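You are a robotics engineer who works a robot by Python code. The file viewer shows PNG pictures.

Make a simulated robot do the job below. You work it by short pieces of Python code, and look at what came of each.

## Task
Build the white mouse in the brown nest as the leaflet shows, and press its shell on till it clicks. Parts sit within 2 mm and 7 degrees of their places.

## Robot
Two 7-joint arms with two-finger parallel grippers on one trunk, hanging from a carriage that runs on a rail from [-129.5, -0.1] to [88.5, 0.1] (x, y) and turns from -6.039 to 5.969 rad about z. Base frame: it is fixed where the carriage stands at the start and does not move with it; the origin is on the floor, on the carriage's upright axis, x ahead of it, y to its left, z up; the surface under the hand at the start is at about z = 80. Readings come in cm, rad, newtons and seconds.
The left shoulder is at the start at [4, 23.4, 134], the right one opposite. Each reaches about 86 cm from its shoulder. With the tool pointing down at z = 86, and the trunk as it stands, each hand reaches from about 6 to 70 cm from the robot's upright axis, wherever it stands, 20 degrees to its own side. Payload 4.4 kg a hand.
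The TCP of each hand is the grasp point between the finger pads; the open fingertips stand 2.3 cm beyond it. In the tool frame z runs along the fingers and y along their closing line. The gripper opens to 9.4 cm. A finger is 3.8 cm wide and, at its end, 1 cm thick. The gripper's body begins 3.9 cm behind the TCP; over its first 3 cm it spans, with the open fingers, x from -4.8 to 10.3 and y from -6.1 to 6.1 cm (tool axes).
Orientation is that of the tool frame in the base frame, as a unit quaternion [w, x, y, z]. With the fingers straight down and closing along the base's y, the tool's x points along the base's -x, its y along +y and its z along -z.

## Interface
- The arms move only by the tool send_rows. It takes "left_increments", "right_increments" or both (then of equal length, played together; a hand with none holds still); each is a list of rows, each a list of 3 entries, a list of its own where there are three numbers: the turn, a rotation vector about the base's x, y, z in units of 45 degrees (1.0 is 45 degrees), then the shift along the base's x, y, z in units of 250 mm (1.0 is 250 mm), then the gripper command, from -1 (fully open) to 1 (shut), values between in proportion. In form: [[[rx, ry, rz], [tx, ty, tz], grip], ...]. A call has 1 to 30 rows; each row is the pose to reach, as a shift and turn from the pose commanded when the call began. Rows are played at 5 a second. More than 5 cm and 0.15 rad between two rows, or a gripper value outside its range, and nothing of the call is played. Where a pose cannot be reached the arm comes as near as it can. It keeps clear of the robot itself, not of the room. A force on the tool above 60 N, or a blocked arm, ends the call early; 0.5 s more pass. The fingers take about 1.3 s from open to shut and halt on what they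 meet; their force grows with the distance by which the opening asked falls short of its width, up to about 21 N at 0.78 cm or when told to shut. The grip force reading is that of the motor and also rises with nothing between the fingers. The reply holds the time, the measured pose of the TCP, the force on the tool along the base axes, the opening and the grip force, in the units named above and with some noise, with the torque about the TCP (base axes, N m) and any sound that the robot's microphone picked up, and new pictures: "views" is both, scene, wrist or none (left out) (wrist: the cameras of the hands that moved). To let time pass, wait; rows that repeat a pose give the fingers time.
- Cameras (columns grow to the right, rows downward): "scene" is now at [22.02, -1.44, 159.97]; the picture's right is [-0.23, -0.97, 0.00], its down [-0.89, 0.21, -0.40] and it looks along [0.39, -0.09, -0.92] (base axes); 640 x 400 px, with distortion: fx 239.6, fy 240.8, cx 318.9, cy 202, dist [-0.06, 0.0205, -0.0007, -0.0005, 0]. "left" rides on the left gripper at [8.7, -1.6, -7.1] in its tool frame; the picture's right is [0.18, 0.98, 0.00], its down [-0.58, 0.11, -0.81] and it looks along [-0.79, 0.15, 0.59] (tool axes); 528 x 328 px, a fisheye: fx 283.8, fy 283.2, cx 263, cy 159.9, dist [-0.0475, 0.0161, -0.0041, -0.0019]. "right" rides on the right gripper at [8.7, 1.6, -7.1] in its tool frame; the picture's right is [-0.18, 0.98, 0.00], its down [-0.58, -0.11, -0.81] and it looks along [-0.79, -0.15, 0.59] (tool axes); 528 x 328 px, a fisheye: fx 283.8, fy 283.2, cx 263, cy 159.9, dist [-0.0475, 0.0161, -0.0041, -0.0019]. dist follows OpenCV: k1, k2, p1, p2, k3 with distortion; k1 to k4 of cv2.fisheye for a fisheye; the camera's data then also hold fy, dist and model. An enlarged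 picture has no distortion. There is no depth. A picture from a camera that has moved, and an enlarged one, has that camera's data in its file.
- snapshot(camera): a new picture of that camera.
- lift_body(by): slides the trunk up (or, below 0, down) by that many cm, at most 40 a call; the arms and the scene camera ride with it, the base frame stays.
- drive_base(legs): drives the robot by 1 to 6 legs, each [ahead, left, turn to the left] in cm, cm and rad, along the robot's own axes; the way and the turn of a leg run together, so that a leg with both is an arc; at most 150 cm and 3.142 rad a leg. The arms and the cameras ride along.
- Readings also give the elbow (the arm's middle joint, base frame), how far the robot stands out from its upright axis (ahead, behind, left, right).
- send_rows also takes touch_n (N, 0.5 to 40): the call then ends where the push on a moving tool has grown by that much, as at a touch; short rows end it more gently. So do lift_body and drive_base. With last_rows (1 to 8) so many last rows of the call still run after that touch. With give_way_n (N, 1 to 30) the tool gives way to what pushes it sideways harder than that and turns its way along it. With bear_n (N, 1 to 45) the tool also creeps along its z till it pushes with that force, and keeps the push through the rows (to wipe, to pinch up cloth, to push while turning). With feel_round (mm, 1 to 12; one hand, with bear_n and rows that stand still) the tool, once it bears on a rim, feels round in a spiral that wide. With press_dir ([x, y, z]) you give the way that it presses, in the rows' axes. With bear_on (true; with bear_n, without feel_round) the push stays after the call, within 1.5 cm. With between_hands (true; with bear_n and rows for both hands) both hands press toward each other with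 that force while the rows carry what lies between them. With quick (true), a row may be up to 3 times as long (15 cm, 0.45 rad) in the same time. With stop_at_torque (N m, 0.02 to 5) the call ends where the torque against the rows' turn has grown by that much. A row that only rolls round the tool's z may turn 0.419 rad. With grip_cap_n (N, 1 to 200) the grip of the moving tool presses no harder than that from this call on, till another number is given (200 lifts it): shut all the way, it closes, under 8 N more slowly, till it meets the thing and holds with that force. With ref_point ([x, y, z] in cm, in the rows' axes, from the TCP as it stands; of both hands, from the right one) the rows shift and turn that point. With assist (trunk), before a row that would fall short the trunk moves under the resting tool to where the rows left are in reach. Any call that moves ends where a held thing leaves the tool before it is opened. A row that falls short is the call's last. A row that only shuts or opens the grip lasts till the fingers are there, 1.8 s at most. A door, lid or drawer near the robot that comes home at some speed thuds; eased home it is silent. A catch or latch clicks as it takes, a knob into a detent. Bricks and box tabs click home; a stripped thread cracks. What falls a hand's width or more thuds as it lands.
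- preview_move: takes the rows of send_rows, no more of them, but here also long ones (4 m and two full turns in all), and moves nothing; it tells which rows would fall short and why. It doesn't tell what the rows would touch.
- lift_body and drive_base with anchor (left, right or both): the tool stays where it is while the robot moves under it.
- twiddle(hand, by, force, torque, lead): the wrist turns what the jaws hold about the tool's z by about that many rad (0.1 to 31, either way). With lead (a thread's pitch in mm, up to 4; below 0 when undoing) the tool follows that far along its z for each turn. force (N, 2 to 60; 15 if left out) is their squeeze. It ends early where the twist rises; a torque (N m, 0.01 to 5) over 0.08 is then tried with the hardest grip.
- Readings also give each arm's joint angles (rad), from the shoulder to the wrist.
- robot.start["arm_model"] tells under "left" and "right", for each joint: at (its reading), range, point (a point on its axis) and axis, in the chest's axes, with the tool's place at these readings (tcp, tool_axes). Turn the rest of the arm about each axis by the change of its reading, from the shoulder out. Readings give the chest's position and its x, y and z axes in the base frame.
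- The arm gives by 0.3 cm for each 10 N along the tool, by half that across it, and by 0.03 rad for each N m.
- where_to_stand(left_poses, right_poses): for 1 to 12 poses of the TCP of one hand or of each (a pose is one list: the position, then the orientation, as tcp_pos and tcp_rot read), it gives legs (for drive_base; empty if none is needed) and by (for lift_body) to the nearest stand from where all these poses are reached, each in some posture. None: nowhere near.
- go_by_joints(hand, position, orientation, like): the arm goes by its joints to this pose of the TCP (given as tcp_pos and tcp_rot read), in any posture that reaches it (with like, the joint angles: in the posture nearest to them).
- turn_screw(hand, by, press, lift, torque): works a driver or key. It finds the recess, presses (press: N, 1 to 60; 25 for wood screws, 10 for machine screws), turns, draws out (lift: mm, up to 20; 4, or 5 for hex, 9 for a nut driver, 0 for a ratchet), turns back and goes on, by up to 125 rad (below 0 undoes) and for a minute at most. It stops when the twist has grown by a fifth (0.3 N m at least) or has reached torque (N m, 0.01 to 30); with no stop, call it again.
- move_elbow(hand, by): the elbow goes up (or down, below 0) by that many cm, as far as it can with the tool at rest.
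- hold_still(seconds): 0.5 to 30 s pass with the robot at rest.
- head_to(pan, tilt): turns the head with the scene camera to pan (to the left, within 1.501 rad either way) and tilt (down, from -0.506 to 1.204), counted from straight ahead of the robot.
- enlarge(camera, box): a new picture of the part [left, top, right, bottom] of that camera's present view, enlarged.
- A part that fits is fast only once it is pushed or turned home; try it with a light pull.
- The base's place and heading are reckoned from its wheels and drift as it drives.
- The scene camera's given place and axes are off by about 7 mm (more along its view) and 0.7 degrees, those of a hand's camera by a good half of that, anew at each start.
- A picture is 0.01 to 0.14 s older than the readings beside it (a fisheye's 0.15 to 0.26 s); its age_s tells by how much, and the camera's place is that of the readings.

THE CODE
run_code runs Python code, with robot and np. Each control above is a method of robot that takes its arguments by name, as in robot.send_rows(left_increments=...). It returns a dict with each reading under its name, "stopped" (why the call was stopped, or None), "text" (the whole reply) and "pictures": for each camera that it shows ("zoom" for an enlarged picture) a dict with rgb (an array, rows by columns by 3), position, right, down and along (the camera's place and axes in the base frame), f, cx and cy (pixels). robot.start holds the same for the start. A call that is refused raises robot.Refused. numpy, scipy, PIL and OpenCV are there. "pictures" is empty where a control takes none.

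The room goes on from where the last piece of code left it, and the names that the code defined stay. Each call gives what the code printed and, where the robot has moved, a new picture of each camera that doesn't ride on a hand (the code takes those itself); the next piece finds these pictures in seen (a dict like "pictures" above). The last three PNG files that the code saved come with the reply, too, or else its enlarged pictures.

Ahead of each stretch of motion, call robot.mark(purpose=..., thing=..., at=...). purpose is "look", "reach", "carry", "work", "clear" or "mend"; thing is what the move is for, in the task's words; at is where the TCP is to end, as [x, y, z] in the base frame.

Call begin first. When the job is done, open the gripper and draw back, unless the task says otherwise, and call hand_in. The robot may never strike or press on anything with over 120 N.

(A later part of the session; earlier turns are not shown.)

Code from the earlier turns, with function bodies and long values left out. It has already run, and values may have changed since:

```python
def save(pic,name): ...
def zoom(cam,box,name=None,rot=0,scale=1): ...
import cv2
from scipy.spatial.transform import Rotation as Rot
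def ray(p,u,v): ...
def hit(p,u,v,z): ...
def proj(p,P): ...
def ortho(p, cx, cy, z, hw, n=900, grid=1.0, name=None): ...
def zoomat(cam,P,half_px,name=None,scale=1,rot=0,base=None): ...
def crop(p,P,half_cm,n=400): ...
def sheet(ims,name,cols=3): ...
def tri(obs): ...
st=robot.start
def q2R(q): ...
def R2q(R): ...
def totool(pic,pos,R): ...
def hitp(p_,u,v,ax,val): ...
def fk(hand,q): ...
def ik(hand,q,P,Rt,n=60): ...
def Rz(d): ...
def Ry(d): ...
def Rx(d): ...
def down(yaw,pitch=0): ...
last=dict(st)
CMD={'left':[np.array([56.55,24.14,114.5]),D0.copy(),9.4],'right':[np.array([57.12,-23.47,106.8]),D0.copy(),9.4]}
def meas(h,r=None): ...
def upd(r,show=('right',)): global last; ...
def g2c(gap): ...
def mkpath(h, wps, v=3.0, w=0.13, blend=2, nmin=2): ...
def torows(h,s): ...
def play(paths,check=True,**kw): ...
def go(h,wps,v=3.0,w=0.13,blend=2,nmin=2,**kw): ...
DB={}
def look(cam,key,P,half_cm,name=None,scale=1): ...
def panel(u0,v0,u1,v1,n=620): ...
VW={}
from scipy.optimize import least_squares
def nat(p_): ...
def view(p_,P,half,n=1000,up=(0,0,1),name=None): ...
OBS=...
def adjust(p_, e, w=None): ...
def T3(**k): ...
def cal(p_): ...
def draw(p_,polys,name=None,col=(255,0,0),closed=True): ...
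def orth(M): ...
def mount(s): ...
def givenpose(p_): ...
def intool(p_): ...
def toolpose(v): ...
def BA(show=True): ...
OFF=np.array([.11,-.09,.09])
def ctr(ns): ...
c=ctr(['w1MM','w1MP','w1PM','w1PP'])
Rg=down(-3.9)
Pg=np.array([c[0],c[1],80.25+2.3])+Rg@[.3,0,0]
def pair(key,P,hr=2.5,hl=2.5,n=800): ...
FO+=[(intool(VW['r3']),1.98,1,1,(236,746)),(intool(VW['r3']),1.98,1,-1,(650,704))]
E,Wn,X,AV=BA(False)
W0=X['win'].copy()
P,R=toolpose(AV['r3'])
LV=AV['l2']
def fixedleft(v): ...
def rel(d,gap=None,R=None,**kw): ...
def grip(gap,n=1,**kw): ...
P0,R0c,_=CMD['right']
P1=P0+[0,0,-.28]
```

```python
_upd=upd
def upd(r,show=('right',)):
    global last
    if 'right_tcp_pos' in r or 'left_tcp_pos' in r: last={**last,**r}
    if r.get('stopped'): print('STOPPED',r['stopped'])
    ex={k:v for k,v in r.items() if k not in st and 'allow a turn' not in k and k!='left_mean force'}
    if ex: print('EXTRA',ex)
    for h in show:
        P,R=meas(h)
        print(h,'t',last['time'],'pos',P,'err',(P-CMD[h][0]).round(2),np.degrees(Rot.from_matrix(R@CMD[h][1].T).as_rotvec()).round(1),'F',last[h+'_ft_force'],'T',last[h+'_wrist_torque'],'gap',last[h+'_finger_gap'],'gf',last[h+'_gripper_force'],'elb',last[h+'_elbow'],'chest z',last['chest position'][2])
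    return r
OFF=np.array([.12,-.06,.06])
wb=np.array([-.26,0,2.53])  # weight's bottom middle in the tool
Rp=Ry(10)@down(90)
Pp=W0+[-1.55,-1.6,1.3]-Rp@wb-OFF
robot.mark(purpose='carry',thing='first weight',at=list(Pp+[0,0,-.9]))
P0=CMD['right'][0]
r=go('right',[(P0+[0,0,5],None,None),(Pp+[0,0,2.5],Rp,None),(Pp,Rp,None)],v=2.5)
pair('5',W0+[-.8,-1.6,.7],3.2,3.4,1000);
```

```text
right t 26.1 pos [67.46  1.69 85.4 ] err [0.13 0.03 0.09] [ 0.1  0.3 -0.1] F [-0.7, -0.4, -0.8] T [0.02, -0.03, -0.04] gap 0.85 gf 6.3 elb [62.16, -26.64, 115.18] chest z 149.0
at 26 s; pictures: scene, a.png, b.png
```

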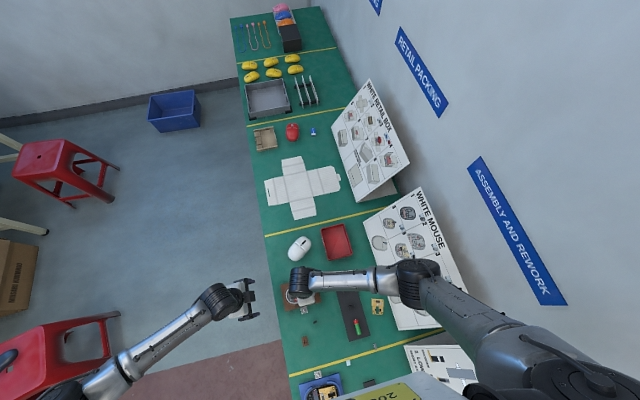

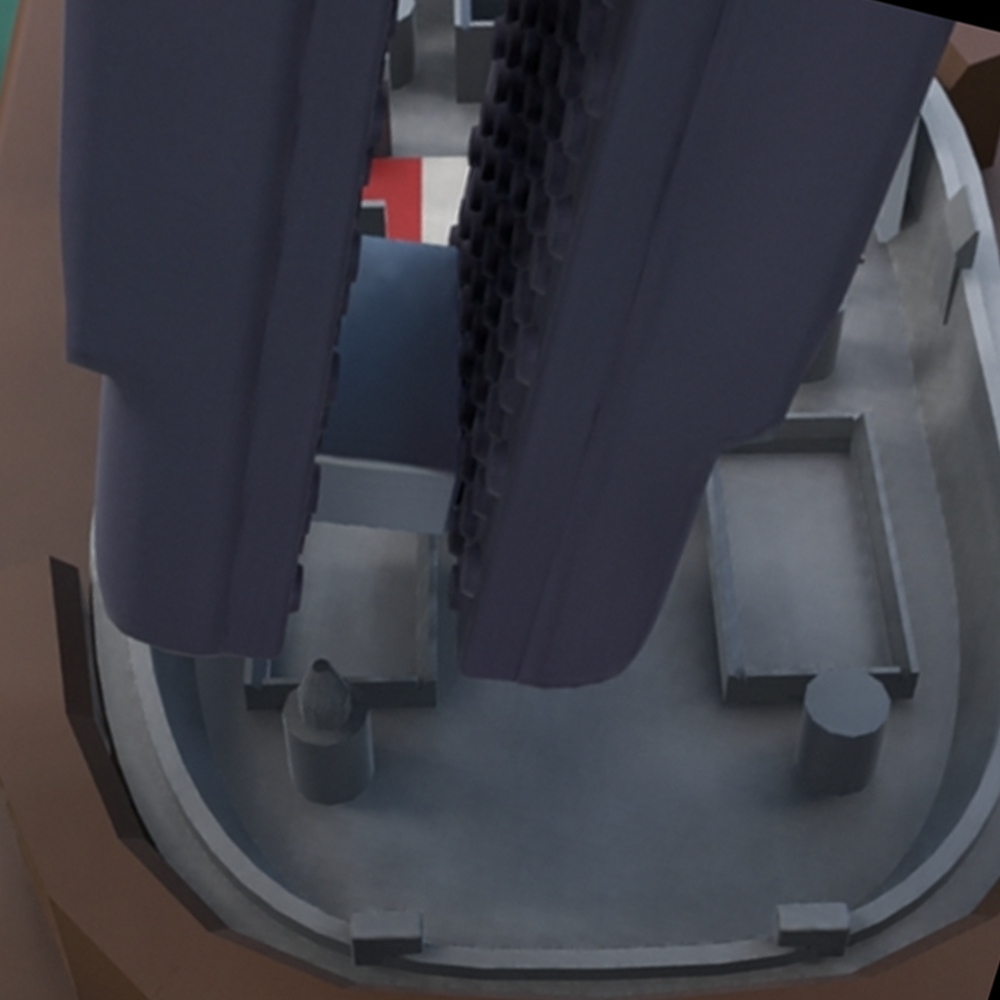

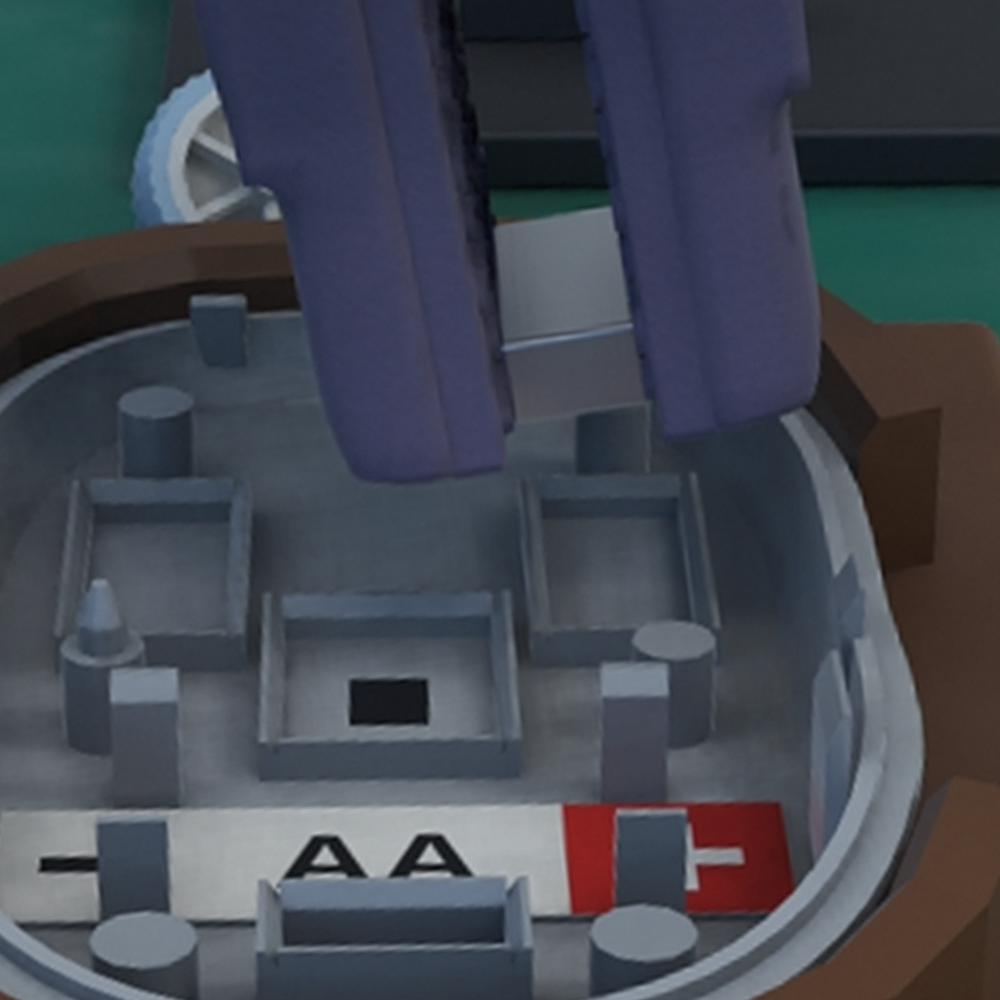

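```python
def sameas(v,ref):
    Rm=ref['nat']@v['nat'].T;q=dict(v);q['position']=ref['position'];q['nat']=ref['nat'];q['t']=ref['t']
    for k in('right','down','along'): q[k]=Rm@v[k]
    return q
VW['l5']=sameas(VW['l5'],VW['l2'])
OBS['l5']=dict(win=(389,701),pinPT=(99,582),postMT=(673,641),postPN=(156,402),tailP=(144,938),tailM=(644,932),labMN=(779,802))
OBS['r5']=dict(postPN=(846,701),pinMN=(321,664),redT=(422,157),hookP=(813,915),hookM=(387,922),pPPN=(918,673),pPMN=(724,677),pMPN=(437,678),pMMN=(245,681))
OBS['l2'].update(hookP=(353,104),hookM=(688,105),redT=(704,733),pPPN=(204,284),pPMN=(383,286),pMPN=(658,286),pMMN=(839,283))
OBS['s3'].update(redT=(290,601),hookP=(1031,366),hookM=(1034,604),pPPN=(831,276),pPMN=(832,399),pMPN=(835,583),pMMN=(836,706))
OBS['l0'].update(hookP=(868,165),hookM=(1053,320));OBS['r1'].update(hookP=(1036,421),hookM=(989,608))
E,Wn,X,AV=BA();W0=X['win'].copy();LV=AV['l2'];print(W0)
for n in ['postPN','pinMN','pinPT','postMT','tailP','tailM','pPPN','pPMN','pMPN','pMMN','hookP','hookM']: print(n,X[n]-W0)
P,R=toolpose(AV['r5']);print(P,P-CMD['right'][0],np.degrees(Rot.from_matrix(R@CMD['right'][1].T).as_rotvec()))
print('fingers in left',proj(AV['l5'],[P+R@[-1.858,-.5,2.3],P+R@[-1.858,.5,2.3]]))
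print('wb by tool',P+R@wb-W0)
def fitrigid(obs,P0,R0_,sp=.5,sr=3,show=True):
    def pose(x): return P0+x[:3],Rot.from_rotvec(x[3:]).as_matrix()@R0_
    def res(x):
        P,R=pose(x);r=[]
        for o in obs:
            q=proj(o[0],[P+R@np.array(a,float) for a in o[2:]]);uv=np.array(o[1],float)
            if len(q)==1: r+=list(q[0]-uv)
            else: d=q[1]-q[0];d/=np.linalg.norm(d);r.append(d[0]*(uv-q[0])[1]-d[1]*(uv-q[0])[0])
        return np.r_[np.array(r)/1.5,x[:3]/sp,x[3:]/np.radians(sr)]
    s=least_squares(res,np.zeros(6))
    if show: print('res',(s.fun[:-6]*1.5).round(1))
    return pose(s.x)
def rv(R): return np.degrees(Rot.from_matrix(R).as_rotvec()).round(2)
a,b,h=.44,1.0,.56
r_,l_=AV['r5'],AV['l5']
Pw,Rw=fitrigid([(r_,(458,248),[a,b,h]),(r_,(456,474),[a,-b,h]),(r_,(446,535),[a,-b,0]),(r_,(320,458),[a,-b,h],[-a,-b,h]),(r_,(320,521),[a,-b,0],[-a,-b,0]),(l_,(502,350),[a,b,h]),(l_,(630,327),[a,b,h],[-a,b,h]),(l_,(600,207),[a,-b,h],[-a,-b,h]),(l_,(620,406),[a,b,0],[-a,b,0])],P+R@wb,Ry(10))
print(Pw-W0,rv(Rw),R.T@(Pw-P))
```

```text
fing [-0.789 -0.081  0.342  0.742  1.146 -0.456  0.819 -0.682 -0.89   1.14  -0.652 -1.046  0.284  0.753] [1.868 0.084 2.299]
right [-0.582 -0.052 -0.557] [ 0.156 -0.207  0.175]
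left [-0.231 -0.04   0.404] [-0.048  0.062 -0.226]
scene [ 0.058  0.108 -0.396] [-0.465  0.727  0.417]
s3 rms 1.17 {'labMN': [-0.3, 3.2]} [ 0.002 -0.     0.018] [-0.028 -0.002 -0.053]
l2 rms 1.81 {'postMT': [3.7, -0.1], 'pinPT': [3.6, -0.1], 'tailP': [5.5, -0.0], 'tailM': [5.0, 0.1], 'labPN': [3.6, 2.1], 'labMN': [3.1, 0.0]} [-0.05  -0.032 -0.011] [-0.015  0.049 -0.077]
r1 rms 1.0 {} [ 0.014  0.021 -0.057] [-0.017  0.028  0.047]
s0 rms 0.98 {} [ 0.025 -0.007  0.027] [ 0.011 -0.028  0.056]
r0 rms 1.08 {} [ 0.018  0.099 -0.063] [ 0.047 -0.038 -0.005]
l0 rms 0.86 {} [-0.029  0.12   0.011] [0.05  0.006 0.085]
l2w rms 0.67 {} [-0.05  -0.032 -0.011] [-0.015  0.049 -0.077]
r2w rms 0.96 {} [-0.02   0.005 -0.056] [0.008 0.042 0.048]
s2w rms 1.05 {} [-0.047  0.008 -0.061] [-0.     0.055 -0.033]
r1w rms 1.33 {} [-0.124 -0.036  0.065] [ 0.014  0.047 -0.034]
r2f rms 0.35 {} [-0.02   0.005 -0.056] [0.008 0.042 0.048]
r3 rms 0.74 {} [ 0.009 -0.027  0.053] [-0.013 -0.028  0.02 ]
l5 rms 4.16 {'win': [-6.2, -0.5], 'pinPT': [-5.6, -0.7], 'postMT': [-5.5, -1.1], 'postPN': [-6.7, -1.1], 'tailP': [-5.9, -0.3], 'tailM': [-5.8, -0.3], 'labMN': [-5.1, -0.1]} [-0.05  -0.032 -0.011] [-0.015  0.049 -0.077]
r5 rms 0.85 {} [ 0.107 -0.015  0.023] [ 0.007 -0.071 -0.119]
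[68.409  3.451 81.611]
postPN [ 1.598 -3.26   0.64 ]
pinMN [-1.6   -3.254  1.075]
pinPT [1.807 0.391 1.087]
postMT [-1.801  0.397  0.626]
tailP [1.407 3.996 0.682]
tailM [-1.397  4.     0.677]
pPPN [ 2.17  -2.79   0.277]
pPMN [ 0.933 -2.784  0.261]
pMPN [-0.927 -2.772  0.272]
pMMN [-2.162 -2.777  0.286]
hookP [ 1.204 -4.813  0.727]
hookM [-1.201 -4.804  0.71 ]
[67.534  1.614 85.504] [ 0.203 -0.045  0.193] [-0.02   0.164 -0.032]
fingers in left [[505.938 485.705]
 [662.343 458.771]]
wb by tool [-1.321 -1.578  1.402]
res [-2.3 -3.   2.4 -1.1 -3.   1.3 -0.   2.6 -3.3 -0.3  0.2  1.6 -2.6]
[-1.295 -1.727  1.688] [-0.81 10.23  0.02] [-0.111  0.025  2.244]
at 26 s; pictures: none, as the robot has not moved
```

```python
VW['l5']['t']=26.1
OBS['l5'].update(redN=(563,803),redT=(572,914),hookP=(218,301),nestMN=(941,408),pMMN=(697,473),pPPN=(72,479))
E,Wn,X,AV=BA();W0=X['win'].copy();print(W0)
P,R=toolpose(AV['r5']);print(P,P-CMD['right'][0],rv(R@CMD['right'][1].T))
print('fingers in left',proj(AV['l5'],[P+R@[-1.858,-.5,2.3],P+R@[-1.858,.5,2.3]]))
def tv(k): return adjust(intool(VW[k]),E['right'])
for k,uvs in [('r3',[(454,305),(501,548),(501,613)]),('r4',[(451,248),(498,487),(497,553)]),('r5',[(458,248),(456,474),(446,535)])]:
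    print(k,[hitp(tv(k),*uv,0,x) for uv,x in zip(uvs,(-1.26,.74,.74))])
print(hitp(tv('r5'),462,677,0,1.86),hitp(tv('r5'),281,657,0,1.86),hitp(tv('r4'),543,702,0,1.86),hitp(tv('r4'),351,722,0,1.86))
r_,l_=AV['r5'],AV['l5']
Pw,Rw=fitrigid([(r_,(458,248),[a,b,h]),(r_,(456,474),[a,-b,h]),(r_,(446,535),[a,-b,0]),(r_,(320,458),[a,-b,h],[-a,-b,h]),(r_,(320,521),[a,-b,0],[-a,-b,0]),(l_,(502,350),[a,b,h]),(l_,(630,327),[a,b,h],[-a,b,h]),(l_,(600,207),[a,-b,h],[-a,-b,h]),(l_,(620,406),[a,b,0],[-a,b,0])],P+R@wb,Ry(10))
print(Pw-W0,rv(Rw),R.T@(Pw-P))
```

```text
fing [-0.948  0.148  0.366  0.529  0.865 -0.449  0.842 -0.578 -0.982  1.07  -0.616 -0.955  0.155  0.695] [1.866 0.083 2.299]
right [-0.59  -0.049 -0.549] [ 0.169 -0.179  0.206]
left [-0.298 -0.057  0.417] [-0.072  0.124 -0.184]
scene [ 0.075  0.08  -0.384] [-0.483  0.715  0.447]
s3 rms 1.01 {} [ 0.005 -0.001  0.018] [-0.029  0.004 -0.059]
l2 rms 0.77 {} [-0.059 -0.026 -0.005] [ 0.011  0.031 -0.026]
r1 rms 1.02 {} [ 0.     0.026 -0.061] [-0.008  0.023  0.03 ]
s0 rms 0.95 {} [ 0.015 -0.     0.032] [ 0.02  -0.029  0.055]
r0 rms 0.95 {} [ 0.01   0.099 -0.077] [ 0.05  -0.031 -0.027]
l0 rms 0.78 {} [-0.044  0.151  0.051] [0.053 0.009 0.054]
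l2w rms 0.67 {} [-0.059 -0.026 -0.005] [ 0.011  0.031 -0.026]
r2w rms 0.95 {} [-0.009  0.003 -0.059] [0.006 0.04  0.063]
s2w rms 1.07 {} [-0.044  0.002 -0.067] [-0.007  0.051 -0.027]
r1w rms 1.28 {} [-0.113 -0.047  0.057] [ 0.009  0.044 -0.034]
r2f rms 0.38 {} [-0.009  0.003 -0.059] [0.006 0.04  0.063]
r3 rms 0.76 {} [ 0.018 -0.021  0.051] [-0.012 -0.03   0.023]
l5 rms 0.52 {} [-0.005 -0.015 -0.018] [-0.031  0.021 -0.016]
r5 rms 0.77 {} [ 0.11  -0.018  0.035] [ 0.009 -0.068 -0.097]
[68.421  3.466 81.604]
[67.533  1.611 85.517] [ 0.202 -0.048  0.206] [-0.02  0.17 -0.01]
fingers in left [[513.766 482.12 ]
 [670.239 455.019]]
r3 [array([-1.26 , -0.481,  2.265]), array([ 0.74 , -0.464,  2.252]), array([ 0.74 , -0.481,  2.801])]
r4 [array([-1.26 , -0.445,  1.845]), array([ 0.74 , -0.427,  1.834]), array([ 0.74 , -0.436,  2.374])]
r5 [array([-1.26 , -0.456,  1.844]), array([ 0.74 , -0.43 ,  1.833]), array([ 0.74 , -0.458,  2.385])]
[ 1.86  -0.536  2.312] [1.86  0.5   2.282] [ 1.86  -0.508  2.304] [1.86  0.504 2.313]
res [ 1.4 -2.3  2.5 -0.7 -2.8  1.6 -0.7  1.9  0.8 -1.3  0.   1.1 -2.8]
[-1.295 -1.731  1.696] [-0.81 10.22 -0.6 ] [-0.125  0.01   2.254]
at 26 s; pictures: none, as the robot has not moved
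```

```python
r=rel([-.265,.13,-.93],v=.5)
pair('6',W0+[-.8,-1.6,.7],3.2,3.4,1000);
```

```text
right t 27.0 pos [67.34  1.68 84.63] err [ 0.27 -0.11  0.25] [-0.1  0.1  0. ] F [0.5, -0.4, 3.7] T [-0.02, 0.05, 0.02] gap 0.85 gf 5.5 elb [61.41, -26.27, 114.84] chest z 149.01
at 27 s; pictures: scene, a.png, b.png
```

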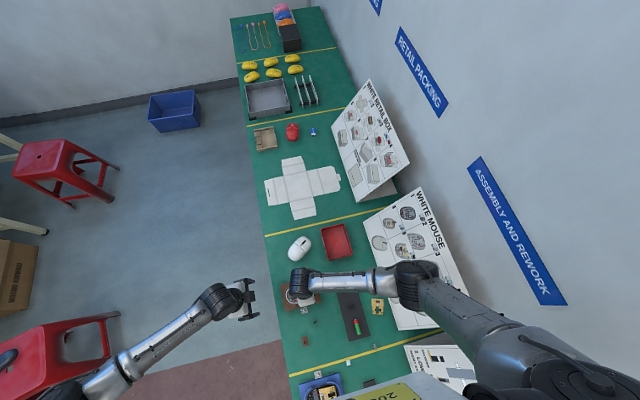

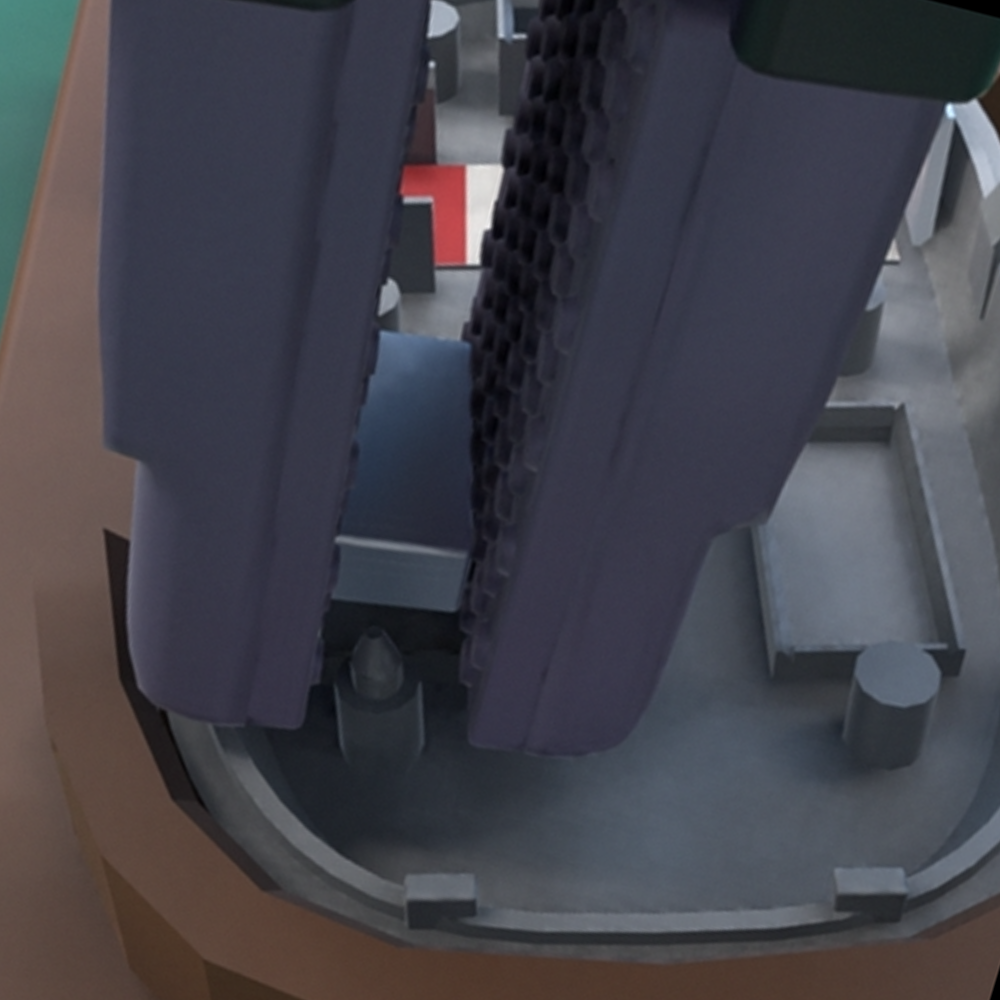

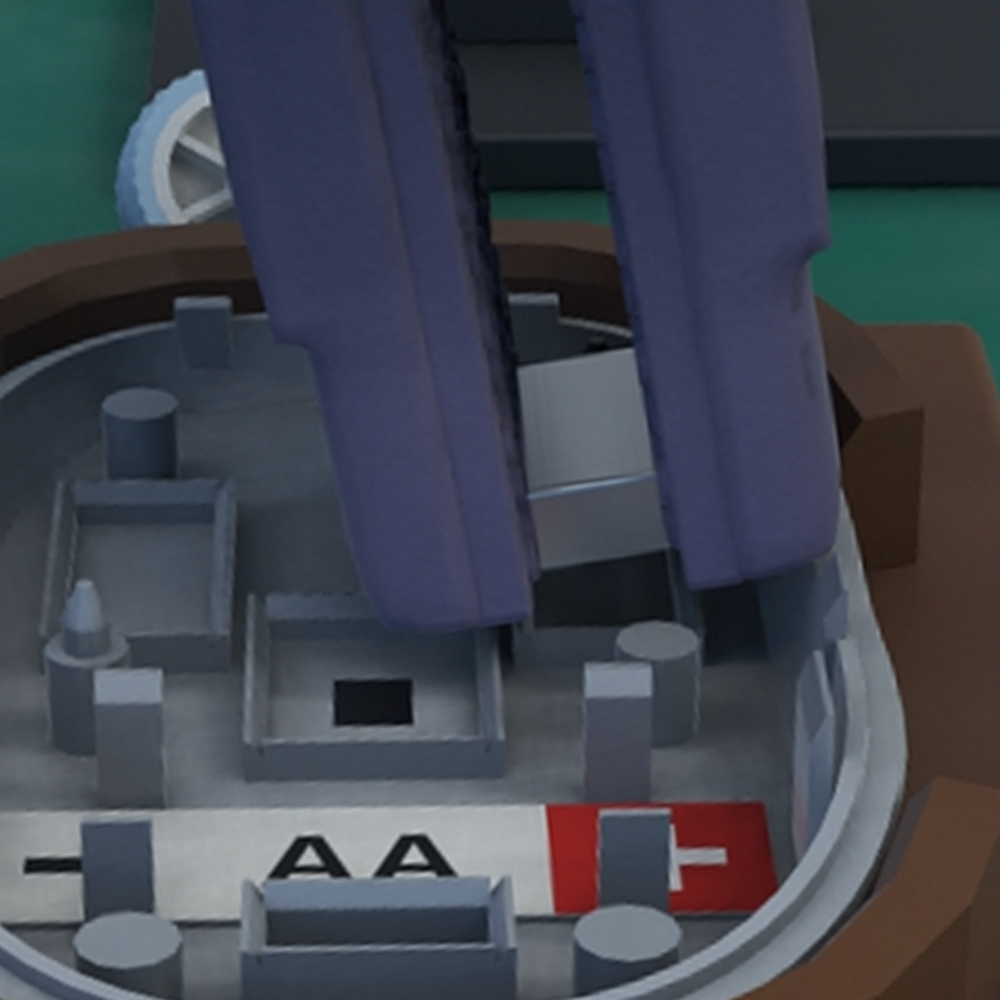

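```python
BM={n:X[n]-W0 for n in X if not n.startswith('w1')}
def pnp(k,obs,model=None,sp=.12,sr=.2):
    model=model or BM
    v0={a:b for a,b in VW[k].items() if a!='rgb'};e=E[v0['cam']]
    Ps=np.array([model[n]+W0 for n in obs]);uv=np.array(list(obs.values()),float)
    s=least_squares(lambda w:np.r_[(proj(adjust(v0,e,w),Ps)-uv).ravel()/1.2,w[:3]/sp,w[3:]/np.radians(sr)],np.zeros(6))
    print(k,'pnp res',(s.fun[:-6]*1.2).round(1),s.x[:3],np.degrees(s.x[3:]))
    AV[k]=adjust(VW[k],e,s.x);return AV[k]
r_=pnp('r6',dict(postPN=(896,673),pinMN=(375,633),redT=(466,165),redN=(467,263),hookP=(870,881),hookM=(440,886),pPPN=(964,648),pPMN=(773,651)))
l_=pnp('l6',dict(win=(373,702),pinPT=(84,583),postMT=(657,641),postPN=(140,404),tailP=(128,938),tailM=(627,932),labMN=(763,802),redN=(547,804),redT=(555,913),hookP=(203,303)))
P,R=toolpose(r_);print(P-CMD['right'][0],rv(R@CMD['right'][1].T))
print('fingers in left',proj(l_,[P+R@[-1.858,-.5,2.3],P+R@[-1.858,.5,2.3]]))
a,b,h=.435,.99,.555
Pw,Rw=fitrigid([(r_,(472,343),[a,b,h]),(r_,(470,555),[a,-b,h]),(r_,(460,613),[a,-b,0]),(r_,(340,540),[a,-b,h],[-a,-b,h]),(r_,(335,598),[a,-b,0],[-a,-b,0]),(l_,(526,497),[a,b,h]),(l_,(653,474),[a,b,h],[-a,b,h]),(l_,(625,349),[a,-b,h],[-a,-b,h]),(l_,(660,550),[a,b,0],[-a,b,0]),(l_,(545,570),[a,b,0],[-a,b,0])],P+R@wb,Ry(10),sr=1)
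print(Pw-W0,rv(Rw),R.T@(Pw-P))
```

```text
r6 pnp res [ 0.7 -0.8 -0.8  0.1 -0.2 -0.2 -0.5 -0.8 -1.3 -1.7  0.7 -0.1  1.   1.6  0.2  2.1] [-0.032 -0.172  0.011] [-0.102  0.099 -0.073]
l6 pnp res [ 0.1 -0.  -0.3  0.1  0.1 -0.1  0.4 -0.4  0.2  0.1  0.4 -0.6 -0.2 -0.  -1.  -0.   0.5  1.  -0.2  0.1] [-0.079  0.052 -0.02 ] [-0.017  0.005  0.02 ]
[ 0.208 -0.174  0.148] [-0.1   0.31 -0.09]
fingers in left [[538.106 621.674]
 [691.897 594.848]]
res [-0.  -0.3  2.1 -0.5 -2.1 -0.3 -0.3  1.4 -0.2 -0.8 -0.4 -0.3 -0.4  0.1]
[-1.54  -1.695  0.66 ] [-0.46 10.15 -0.34] [-0.16  -0.017  2.298]
at 27 s; pictures: none, as the robot has not moved
```

```python
r=rel([-.01,.09,.10],v=.5)
pair('7',W0+[-.8,-1.6,.7],3.2,3.4,1000);
def track(k0,k1,pts,win=22,rng=70):
    A=cv2.cvtColor(VW[k0]['rgb'],cv2.COLOR_RGB2GRAY);B=cv2.cvtColor(VW[k1]['rgb'],cv2.COLOR_RGB2GRAY)
    A=cv2.copyMakeBorder(A,150,150,150,150,cv2.BORDER_REPLICATE);B=cv2.copyMakeBorder(B,150,150,150,150,cv2.BORDER_REPLICATE)
    out={}
    for n,(u0,v0) in pts.items():
        u=int(round(u0))+150;v=int(round(v0))+150
        T=A[v-win:v+win+1,u-win:u+win+1];Sx=B[v-win-rng:v+win+rng+1,u-win-rng:u+win+rng+1]
        m=cv2.matchTemplate(Sx,T,cv2.TM_CCOEFF_NORMED);_,sc_,_,(j,i)=cv2.minMaxLoc(m)
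        if sc_>.9: out[n]=(u0+j-rng,v0+i-rng)
        else: print('lost',n,round(sc_,2))
    print({n:(round(out[n][0]-pts[n][0]),round(out[n][1]-pts[n][1])) for n in out})
    return out
ro6=dict(postPN=(896,673),pinMN=(375,633),redT=(466,165),redN=(467,263),hookP=(870,881),hookM=(440,886),pPPN=(964,648),pPMN=(773,651))
lo6=dict(win=(373,702),pinPT=(84,583),postMT=(657,641),postPN=(140,404),tailP=(128,938),tailM=(627,932),labMN=(763,802),redN=(547,804),redT=(555,913),hookP=(203,303))
r_=pnp('r7',track('r6','r7',ro6,45));l_=pnp('l7',track('l6','l7',lo6,50))
A=track('r6','r7',dict(a=(472,343),b=(470,555),c=(460,613),d=(340,540),e=(335,598)));B=track('l6','l7',dict(a=(526,497),b=(653,474),c=(625,349),d=(660,550),e=(545,570)))
P,R=toolpose(r_);print(P-CMD['right'][0])
Pw,Rw=fitrigid([(r_,A['a'],[a,b,h]),(r_,A['b'],[a,-b,h]),(r_,A['c'],[a,-b,0]),(r_,A['d'],[a,-b,h],[-a,-b,h]),(r_,A['e'],[a,-b,0],[-a,-b,0]),(l_,B['a'],[a,b,h]),(l_,B['b'],[a,b,h],[-a,b,h]),(l_,B['c'],[a,-b,h],[-a,-b,h]),(l_,B['d'],[a,b,0],[-a,b,0]),(l_,B['e'],[a,b,0],[-a,b,0])],P+R@wb,Ry(10),sr=1)
print(Pw-W0,rv(Rw),R.T@(Pw-P))
import os
def nopics():
    for f in('a.png','b.png','c.png'):
        if os.path.exists(f): os.remove(f)
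nopics();sheet([cv2.resize(VW[k]['rgb'],(500,500)) for k in('r7','l7')],'a.png',2)
```

```text
right t 27.8 pos [67.33  1.81 84.58] err [ 0.27 -0.07  0.1 ] [-0.1  0.1  0.1] F [1.6, -1.1, 1.3] T [-0.07, -0.01, 0.05] gap 0.84 gf 6.1 elb [61.74, -26.28, 114.71] chest z 149.0
{'postPN': (-20, -15), 'pinMN': (-25, -9), 'redT': (-27, -15), 'redN': (-27, -14), 'hookP': (-18, -11), 'hookM': (-22, -5), 'pPPN': (-20, -16), 'pPMN': (-21, -14)}
r7 pnp res [ 0.7 -0.  -0.6  1.1 -1.1 -0.8 -0.5 -1.1 -1.6 -2.6  1.2 -1.2  1.3  2.1  0.5  2.9] [ 0.159 -0.154 -0.137] [-0.07   0.148  0.051]
{'win': (7, 4), 'pinPT': (6, 4), 'postMT': (7, 4), 'postPN': (6, 4), 'tailP': (8, 5), 'tailM': (8, 5), 'labMN': (7, 4), 'redN': (7, 5), 'redT': (8, 4), 'hookP': (5, 4)}
l7 pnp res [-0.3  0.2  0.3  0.5  0.  -0.   0.  -0.4 -0.1 -0.   0.6 -1.   0.   0.2 -0.9 -0.7  0.1  1.5  0.2 -0.1] [-0.036  0.025 -0.007] [-0.022 -0.014  0.012]
{'a': (-25, -12), 'b': (-21, -10), 'c': (-21, -10), 'd': (-22, -9), 'e': (-21, -8)}
lost c 0.89
{'a': (5, 26), 'b': (4, 26), 'd': (5, 25), 'e': (5, 25)}
[ 0.235 -0.214  0.001]
Traceback (most recent call last):
  File "code28", line 20, in <module>
    Pw,Rw=fitrigid([(r_,A['a'],[a,b,h]),(r_,A['b'],[a,-b,h]),(r_,A['c'],[a,-b,0]),(r_,A['d'],[a,-b,h],[-a,-b,h]),(r_,A['e'],[a,-b,0],[-a,-b,0]),(l_,B['a'],[a,b,h]),(l_,B['b'],[a,b,h],[-a,b,h]),(l_,B['c'],[a,-b,h],[-a,-b,h]),(l_,B['d'],[a,b,0],[-a,b,0]),(l_,B['e'],[a,b,0],[-a,b,0])],P+R@wb,Ry(10),sr=1)
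                                                                                                                                                                                                     ~^^^^^
KeyError: 'c'
at 28 s; pictures: scene, a.png, b.png
```

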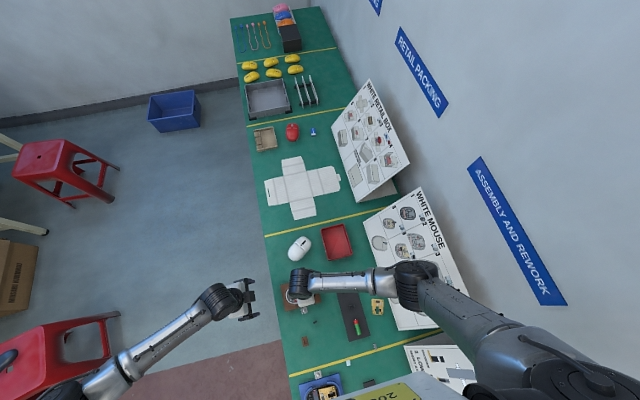

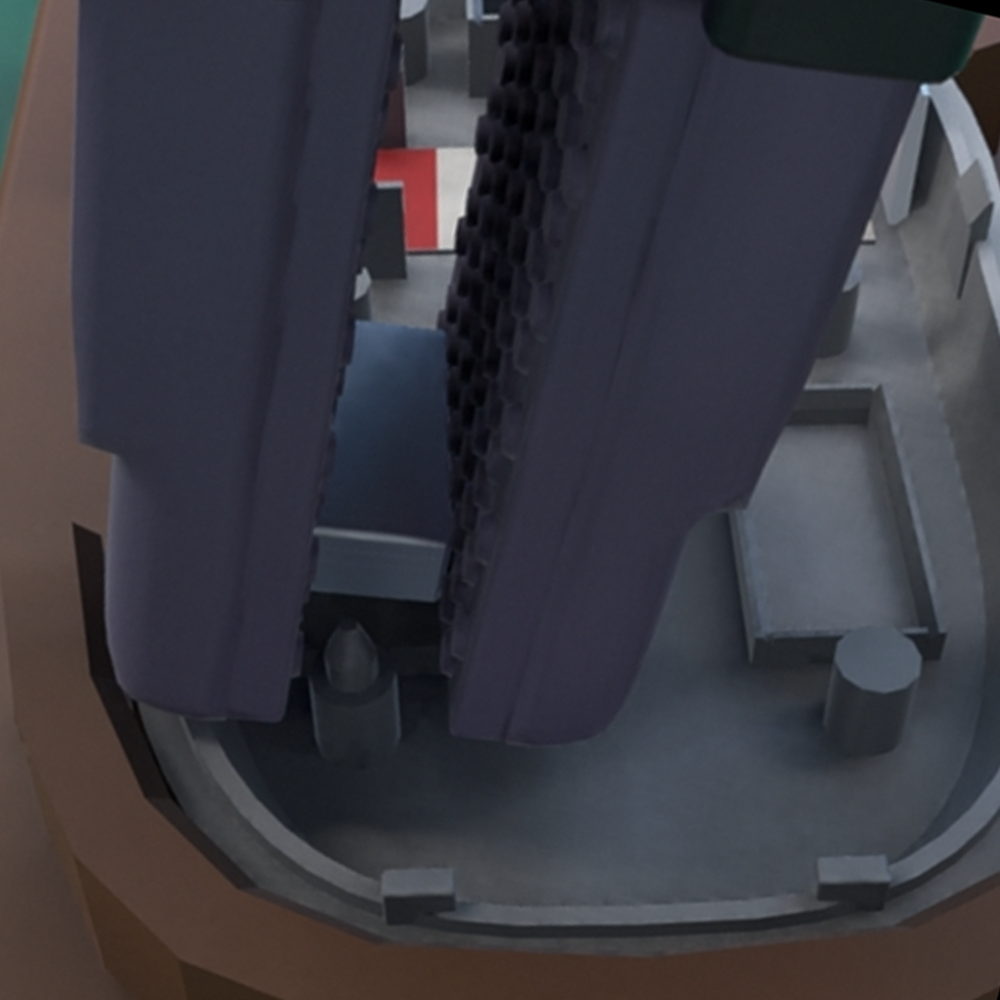

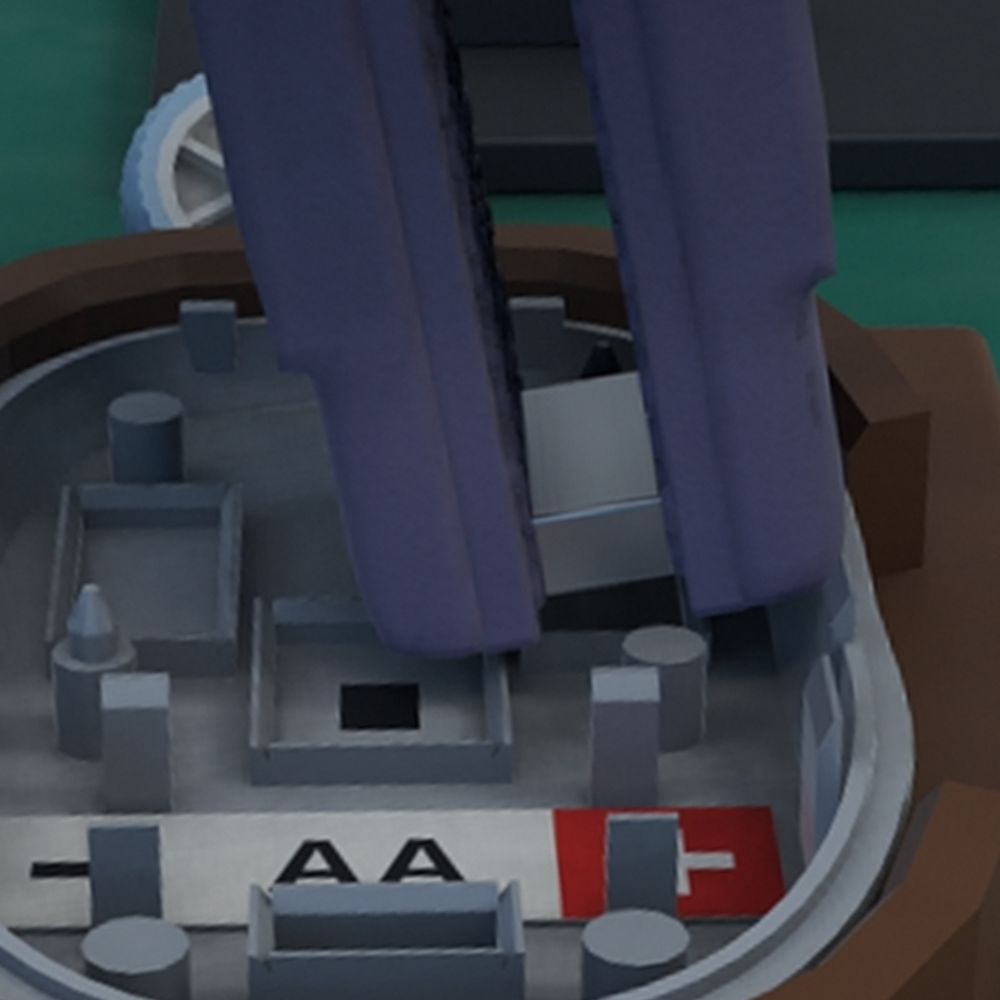

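```python
def wfit(r_,l_,A,B,tilt,s=1):
    mr=dict(a=([a,b,h],),b=([a,-b,h],),c=([a,-b,0],),d=([a,-b,h],[-a,-b,h]),e=([a,-b,0],[-a,-b,0]))
    ml=dict(a=([s*a,b,h],),b=([a,b,h],[-a,b,h]),c=([a,-b,h],[-a,-b,h]),d=([a,b,0],[-a,b,0]),e=([a,b,0],[-a,b,0]))
    P,R=toolpose(r_);print('off',P-CMD['right'][0])
    Pw,Rw=fitrigid([(r_,A[k],*mr[k]) for k in A]+[(l_,B[k],*ml[k]) for k in B],P+R@wb,Ry(tilt),sr=1)
    print('weight',Pw-W0,rv(Rw),'in tool',R.T@(Pw-P));return Pw-W0
wfit(r_,l_,A,B,10)
def small(k): nopics();sheet([cv2.resize(VW[c+k]['rgb'],(550,550),interpolation=cv2.INTER_AREA) for c in 'rl'],'a.png',2)
def fine(d,n=3,**kw):
    P,R,g=CMD['right'];P=P+np.array(d,float);return play({'right':[(P,R,g)]*n},**kw)
r=fine([0,0,.2])
pair('8',W0+[-.8,-1.6,.7],3.2,3.4,1000);small('8')
A6=dict(a=(472,343),b=(470,555),c=(460,613),d=(340,540),e=(335,598));B6=dict(a=(526,497),b=(653,474),c=(625,349),d=(660,550),e=(545,570))
r_=pnp('r8',track('r6','r8',ro6,45));l_=pnp('l8',track('l6','l8',lo6,50))
wfit(r_,l_,track('r6','r8',A6),track('l6','l8',B6),10)
```

```text
off [ 0.235 -0.214  0.001]
res [ 0.4  0.2  1.7 -0.6 -1.8 -0.8  0.5  0.8 -0.  -1.3  0.1 -0.8 -0.6]
weight [-1.525 -1.592  0.55 ] [-0.23 10.17 -0.15] in tool [-0.219 -0.024  2.359]
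EXTRA {'right_mean force': [0.15, -0.42, -0.23]}
right t 28.5 pos [67.16  1.75 84.77] err [ 0.1  -0.13  0.09] [-0.1  0.1  0. ] F [0.4, 0.1, -1.2] T [-0.02, 0.02, -0.02] gap 0.85 gf 6.3 elb [61.51, -26.25, 114.89] chest z 149.0
Traceback (most recent call last):
  File "code29", line 12, in <module>
    pair('8',W0+[-.8,-1.6,.7],3.2,3.4,1000);small('8')
                                            ~~~~~^^^^^
  File "code29", line 8, in small
    def small(k): nopics();sheet([cv2.resize(VW[c+k]['rgb'],(550,550),interpolation=cv2.INTER_AREA) for c in 'rl'],'a.png',2)
                  ^^^^^^
NameError: name 'nopics' is not defined
at 29 s; pictures: scene, a.png, b.png
```

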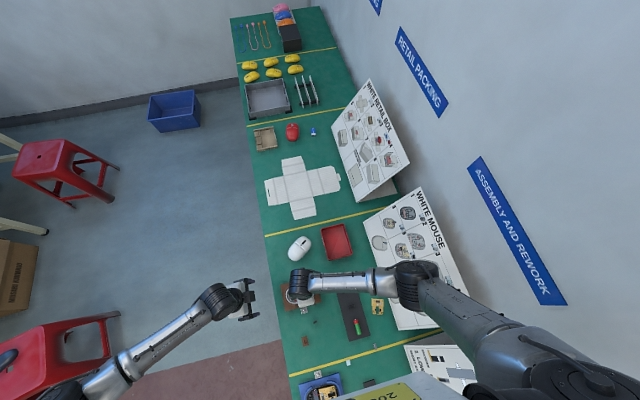

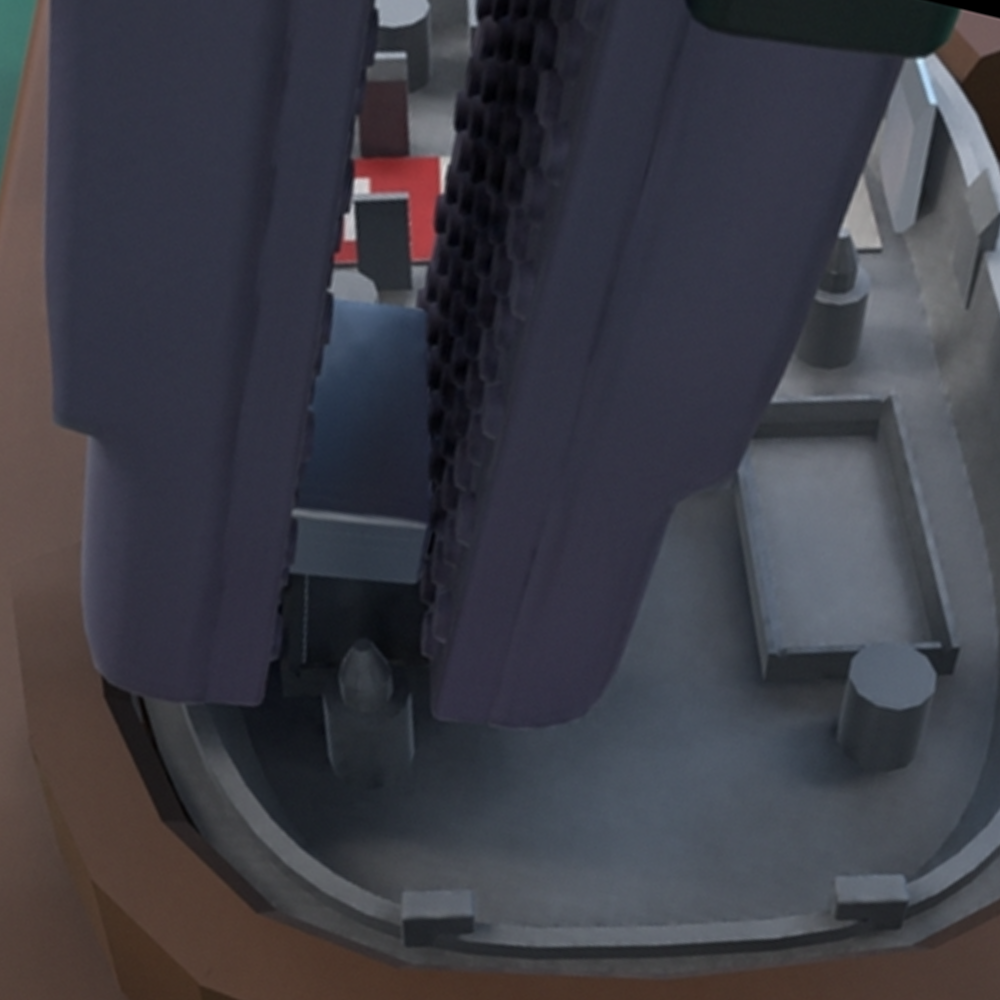

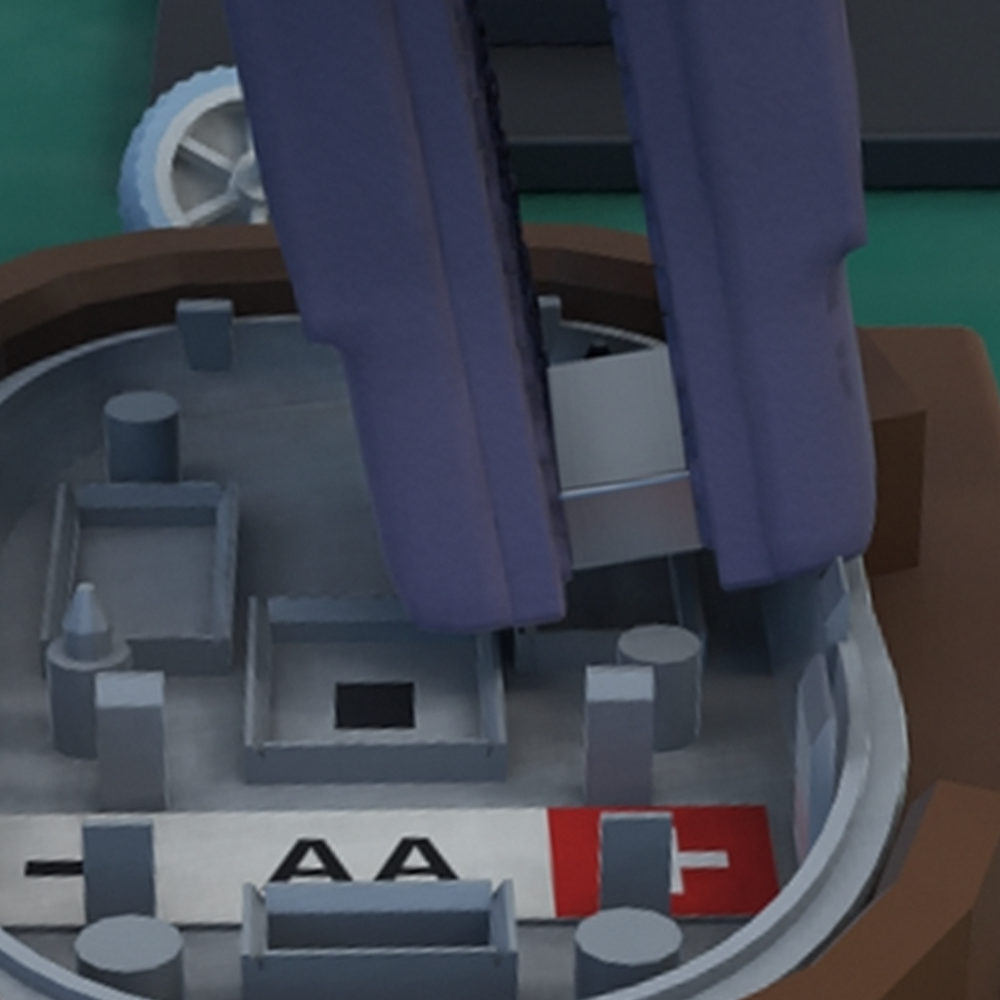

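```python
import os,time
def nopics():
    for f in('a.png','b.png','c.png'):
        if os.path.exists(f): os.remove(f)
pair('8',W0+[-.8,-1.6,.7],3.2,3.4,1000)
A6=dict(a=(472,343),b=(470,555),c=(460,613),d=(340,540),e=(335,598));B6=dict(a=(526,497),b=(653,474),c=(625,349),d=(660,550),e=(545,570))
r_=pnp('r8',track('r6','r8',ro6,30));l_=pnp('l8',track('l6','l8',lo6,50))
w=wfit(r_,l_,track('r6','r8',A6),track('l6','l8',B6),10)
d=np.array([-1.56,-1.6,.72])-w;print(d);assert np.abs(d).max()<.35
fine(d,2);time.sleep(.6)
pair('9',W0+[-.8,-1.6,.7],3.2,3.4,1000);small('9')
r_=pnp('r9',track('r6','r9',ro6,30));l_=pnp('l9',track('l6','l9',lo6,50))
w=wfit(r_,l_,track('r6','r9',A6),track('l6','l9',B6),10)
```

```text
lost pinMN 0.82
lost redT 0.9
lost redN 0.83
{'postPN': (-8, 0), 'hookP': (2, 8), 'hookM': (0, 17), 'pPPN': (-6, -1), 'pPMN': (-8, 2)}
r8 pnp res [ 3.2  0.4 -2.  -2.5 -0.8  0.6 -0.2  0.1  0.2  1.7] [ 0.006 -0.009 -0.075] [-0.244 -0.089 -0.275]
{'win': (2, 3), 'pinPT': (1, 3), 'postMT': (2, 3), 'postPN': (2, 3), 'tailP': (1, 3), 'tailM': (1, 3), 'labMN': (1, 3), 'redN': (1, 3), 'redT': (1, 3), 'hookP': (2, 3)}
l8 pnp res [-0.4 -0.1  0.2  0.  -0.4 -0.1  0.3 -0.5  0.   0.   0.3 -0.6  0.1  0.  -0.7 -0.   0.6  1.  -0.1  0. ] [-0.076  0.048 -0.014] [-0.039 -0.023  0.025]
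{'a': (-44, -32), 'b': (-40, -30), 'c': (-39, -28), 'd': (-43, -27), 'e': (-42, -26)}
lost c 0.78
{'a': (33, -1), 'b': (32, 0), 'd': (34, 0), 'e': (33, 0)}
off [ 0.048 -0.087  0.01 ]
res [-2.5 -0.6  1.9 -0.3 -2.2 -1.1  0.2  1.7 -2.9  0.  -0.2 -0.2  0.2]
weight [-1.711 -1.489  0.783] [-0.67  9.96 -0.11] in tool [-0.195 -0.018  2.336]
[ 0.151 -0.111 -0.063]
right t 29.0 pos [67.31  1.68 84.69] err [ 0.1  -0.09  0.07] [-0.1  0.1  0. ] F [0.5, -0.5, -0.5] T [-0.01, 0.06, 0.0] gap 0.85 gf 6.2 elb [61.6, -26.7, 114.82] chest z 149.0
lost pinMN 0.85
lost redT 0.89
lost redN 0.81
{'postPN': (17, 28), 'hookP': (14, 35), 'hookM': (6, 33), 'pPPN': (19, 26), 'pPMN': (15, 26)}
r9 pnp res [ 0.4 -1.3  0.1 -1.3  0.1  0.3  0.3  1.4 -1.   1. ] [-0.063  0.139 -0.109] [-0.169  0.047  0.1  ]
{'win': (3, 1), 'pinPT': (3, 1), 'postMT': (3, 1), 'postPN': (4, 1), 'tailP': (3, 1), 'tailM': (3, 1), 'labMN': (3, 1), 'redN': (3, 1), 'redT': (3, 1), 'hookP': (3, 1)}
l9 pnp res [ 0.3 -0.1 -0.1  0.1  0.2 -0.  -0.3 -0.4  0.1 -0.   0.3 -0.6 -0.2  0.  -1.  -0.   0.4  1.   0.2  0.1] [-0.059  0.051 -0.009] [-0.013 -0.018  0.013]
{'a': (1, -10), 'b': (1, -6), 'c': (1, -5), 'd': (-2, -7), 'e': (-2, -6)}
lost c 0.79
{'a': (19, -3), 'b': (18, -3), 'd': (19, -2), 'e': (19, -2)}
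off [ 0.029  0.014 -0.015]
res [-3.4 -1.2  1.8 -1.4 -2.8 -0.8  0.5  2.6 -4.5  0.6 -0.5  0.5  0.2]
weight [-1.594 -1.55   0.755] [-0.68 10.12  0.51] in tool [-0.143  0.001  2.28 ]
at 29 s; pictures: scene, a.png
```

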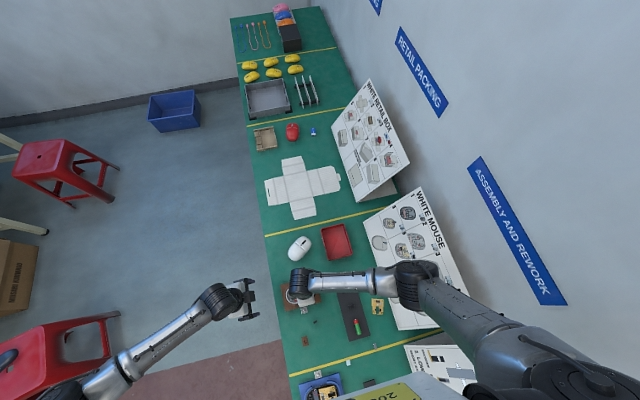

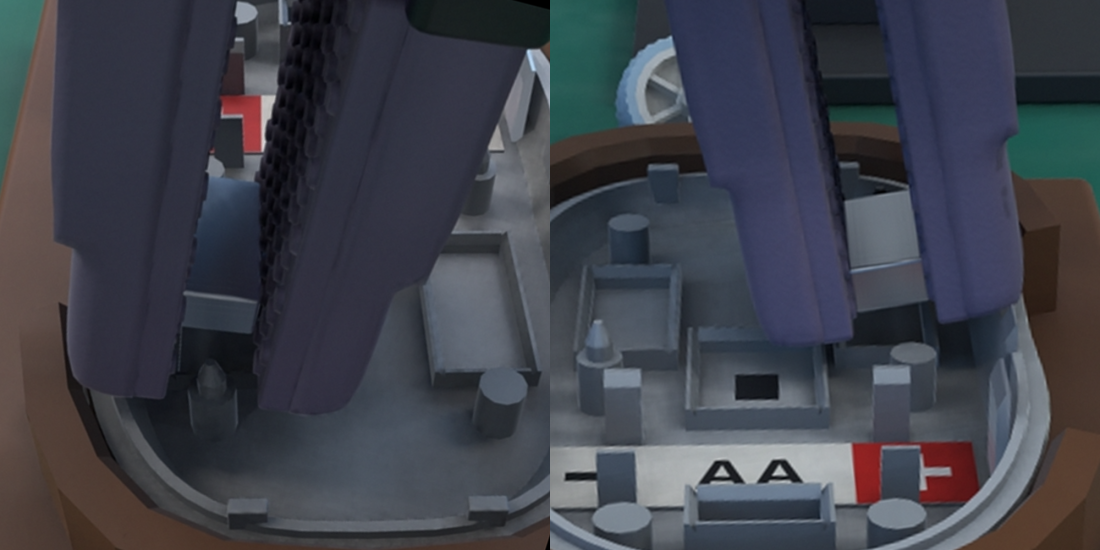

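```python
P,R,g=CMD['right'];P=P+[.06,-.04,0]
robot.mark(purpose='clear',thing='first weight',at=list(P))
r=play({'right':[(P,R,0)]*3+[(P,R,1.25)]*2});time.sleep(.5)
pair('10',W0+[-.8,-1.6,.7],3.2,3.4,1000);
```

```text
EXTRA {'right_mean force': [0.01, 0.13, -0.23]}
right t 30.3 pos [67.4   1.6  84.79] err [ 0.13 -0.13  0.17] [-0.1  0.1  0. ] F [0.8, -0.2, -0.5] T [0.01, 0.01, 0.02] gap 1.25 gf 0.0 elb [61.6, -26.7, 114.82] chest z 149.0
at 30 s; pictures: scene, a.png, b.png
```

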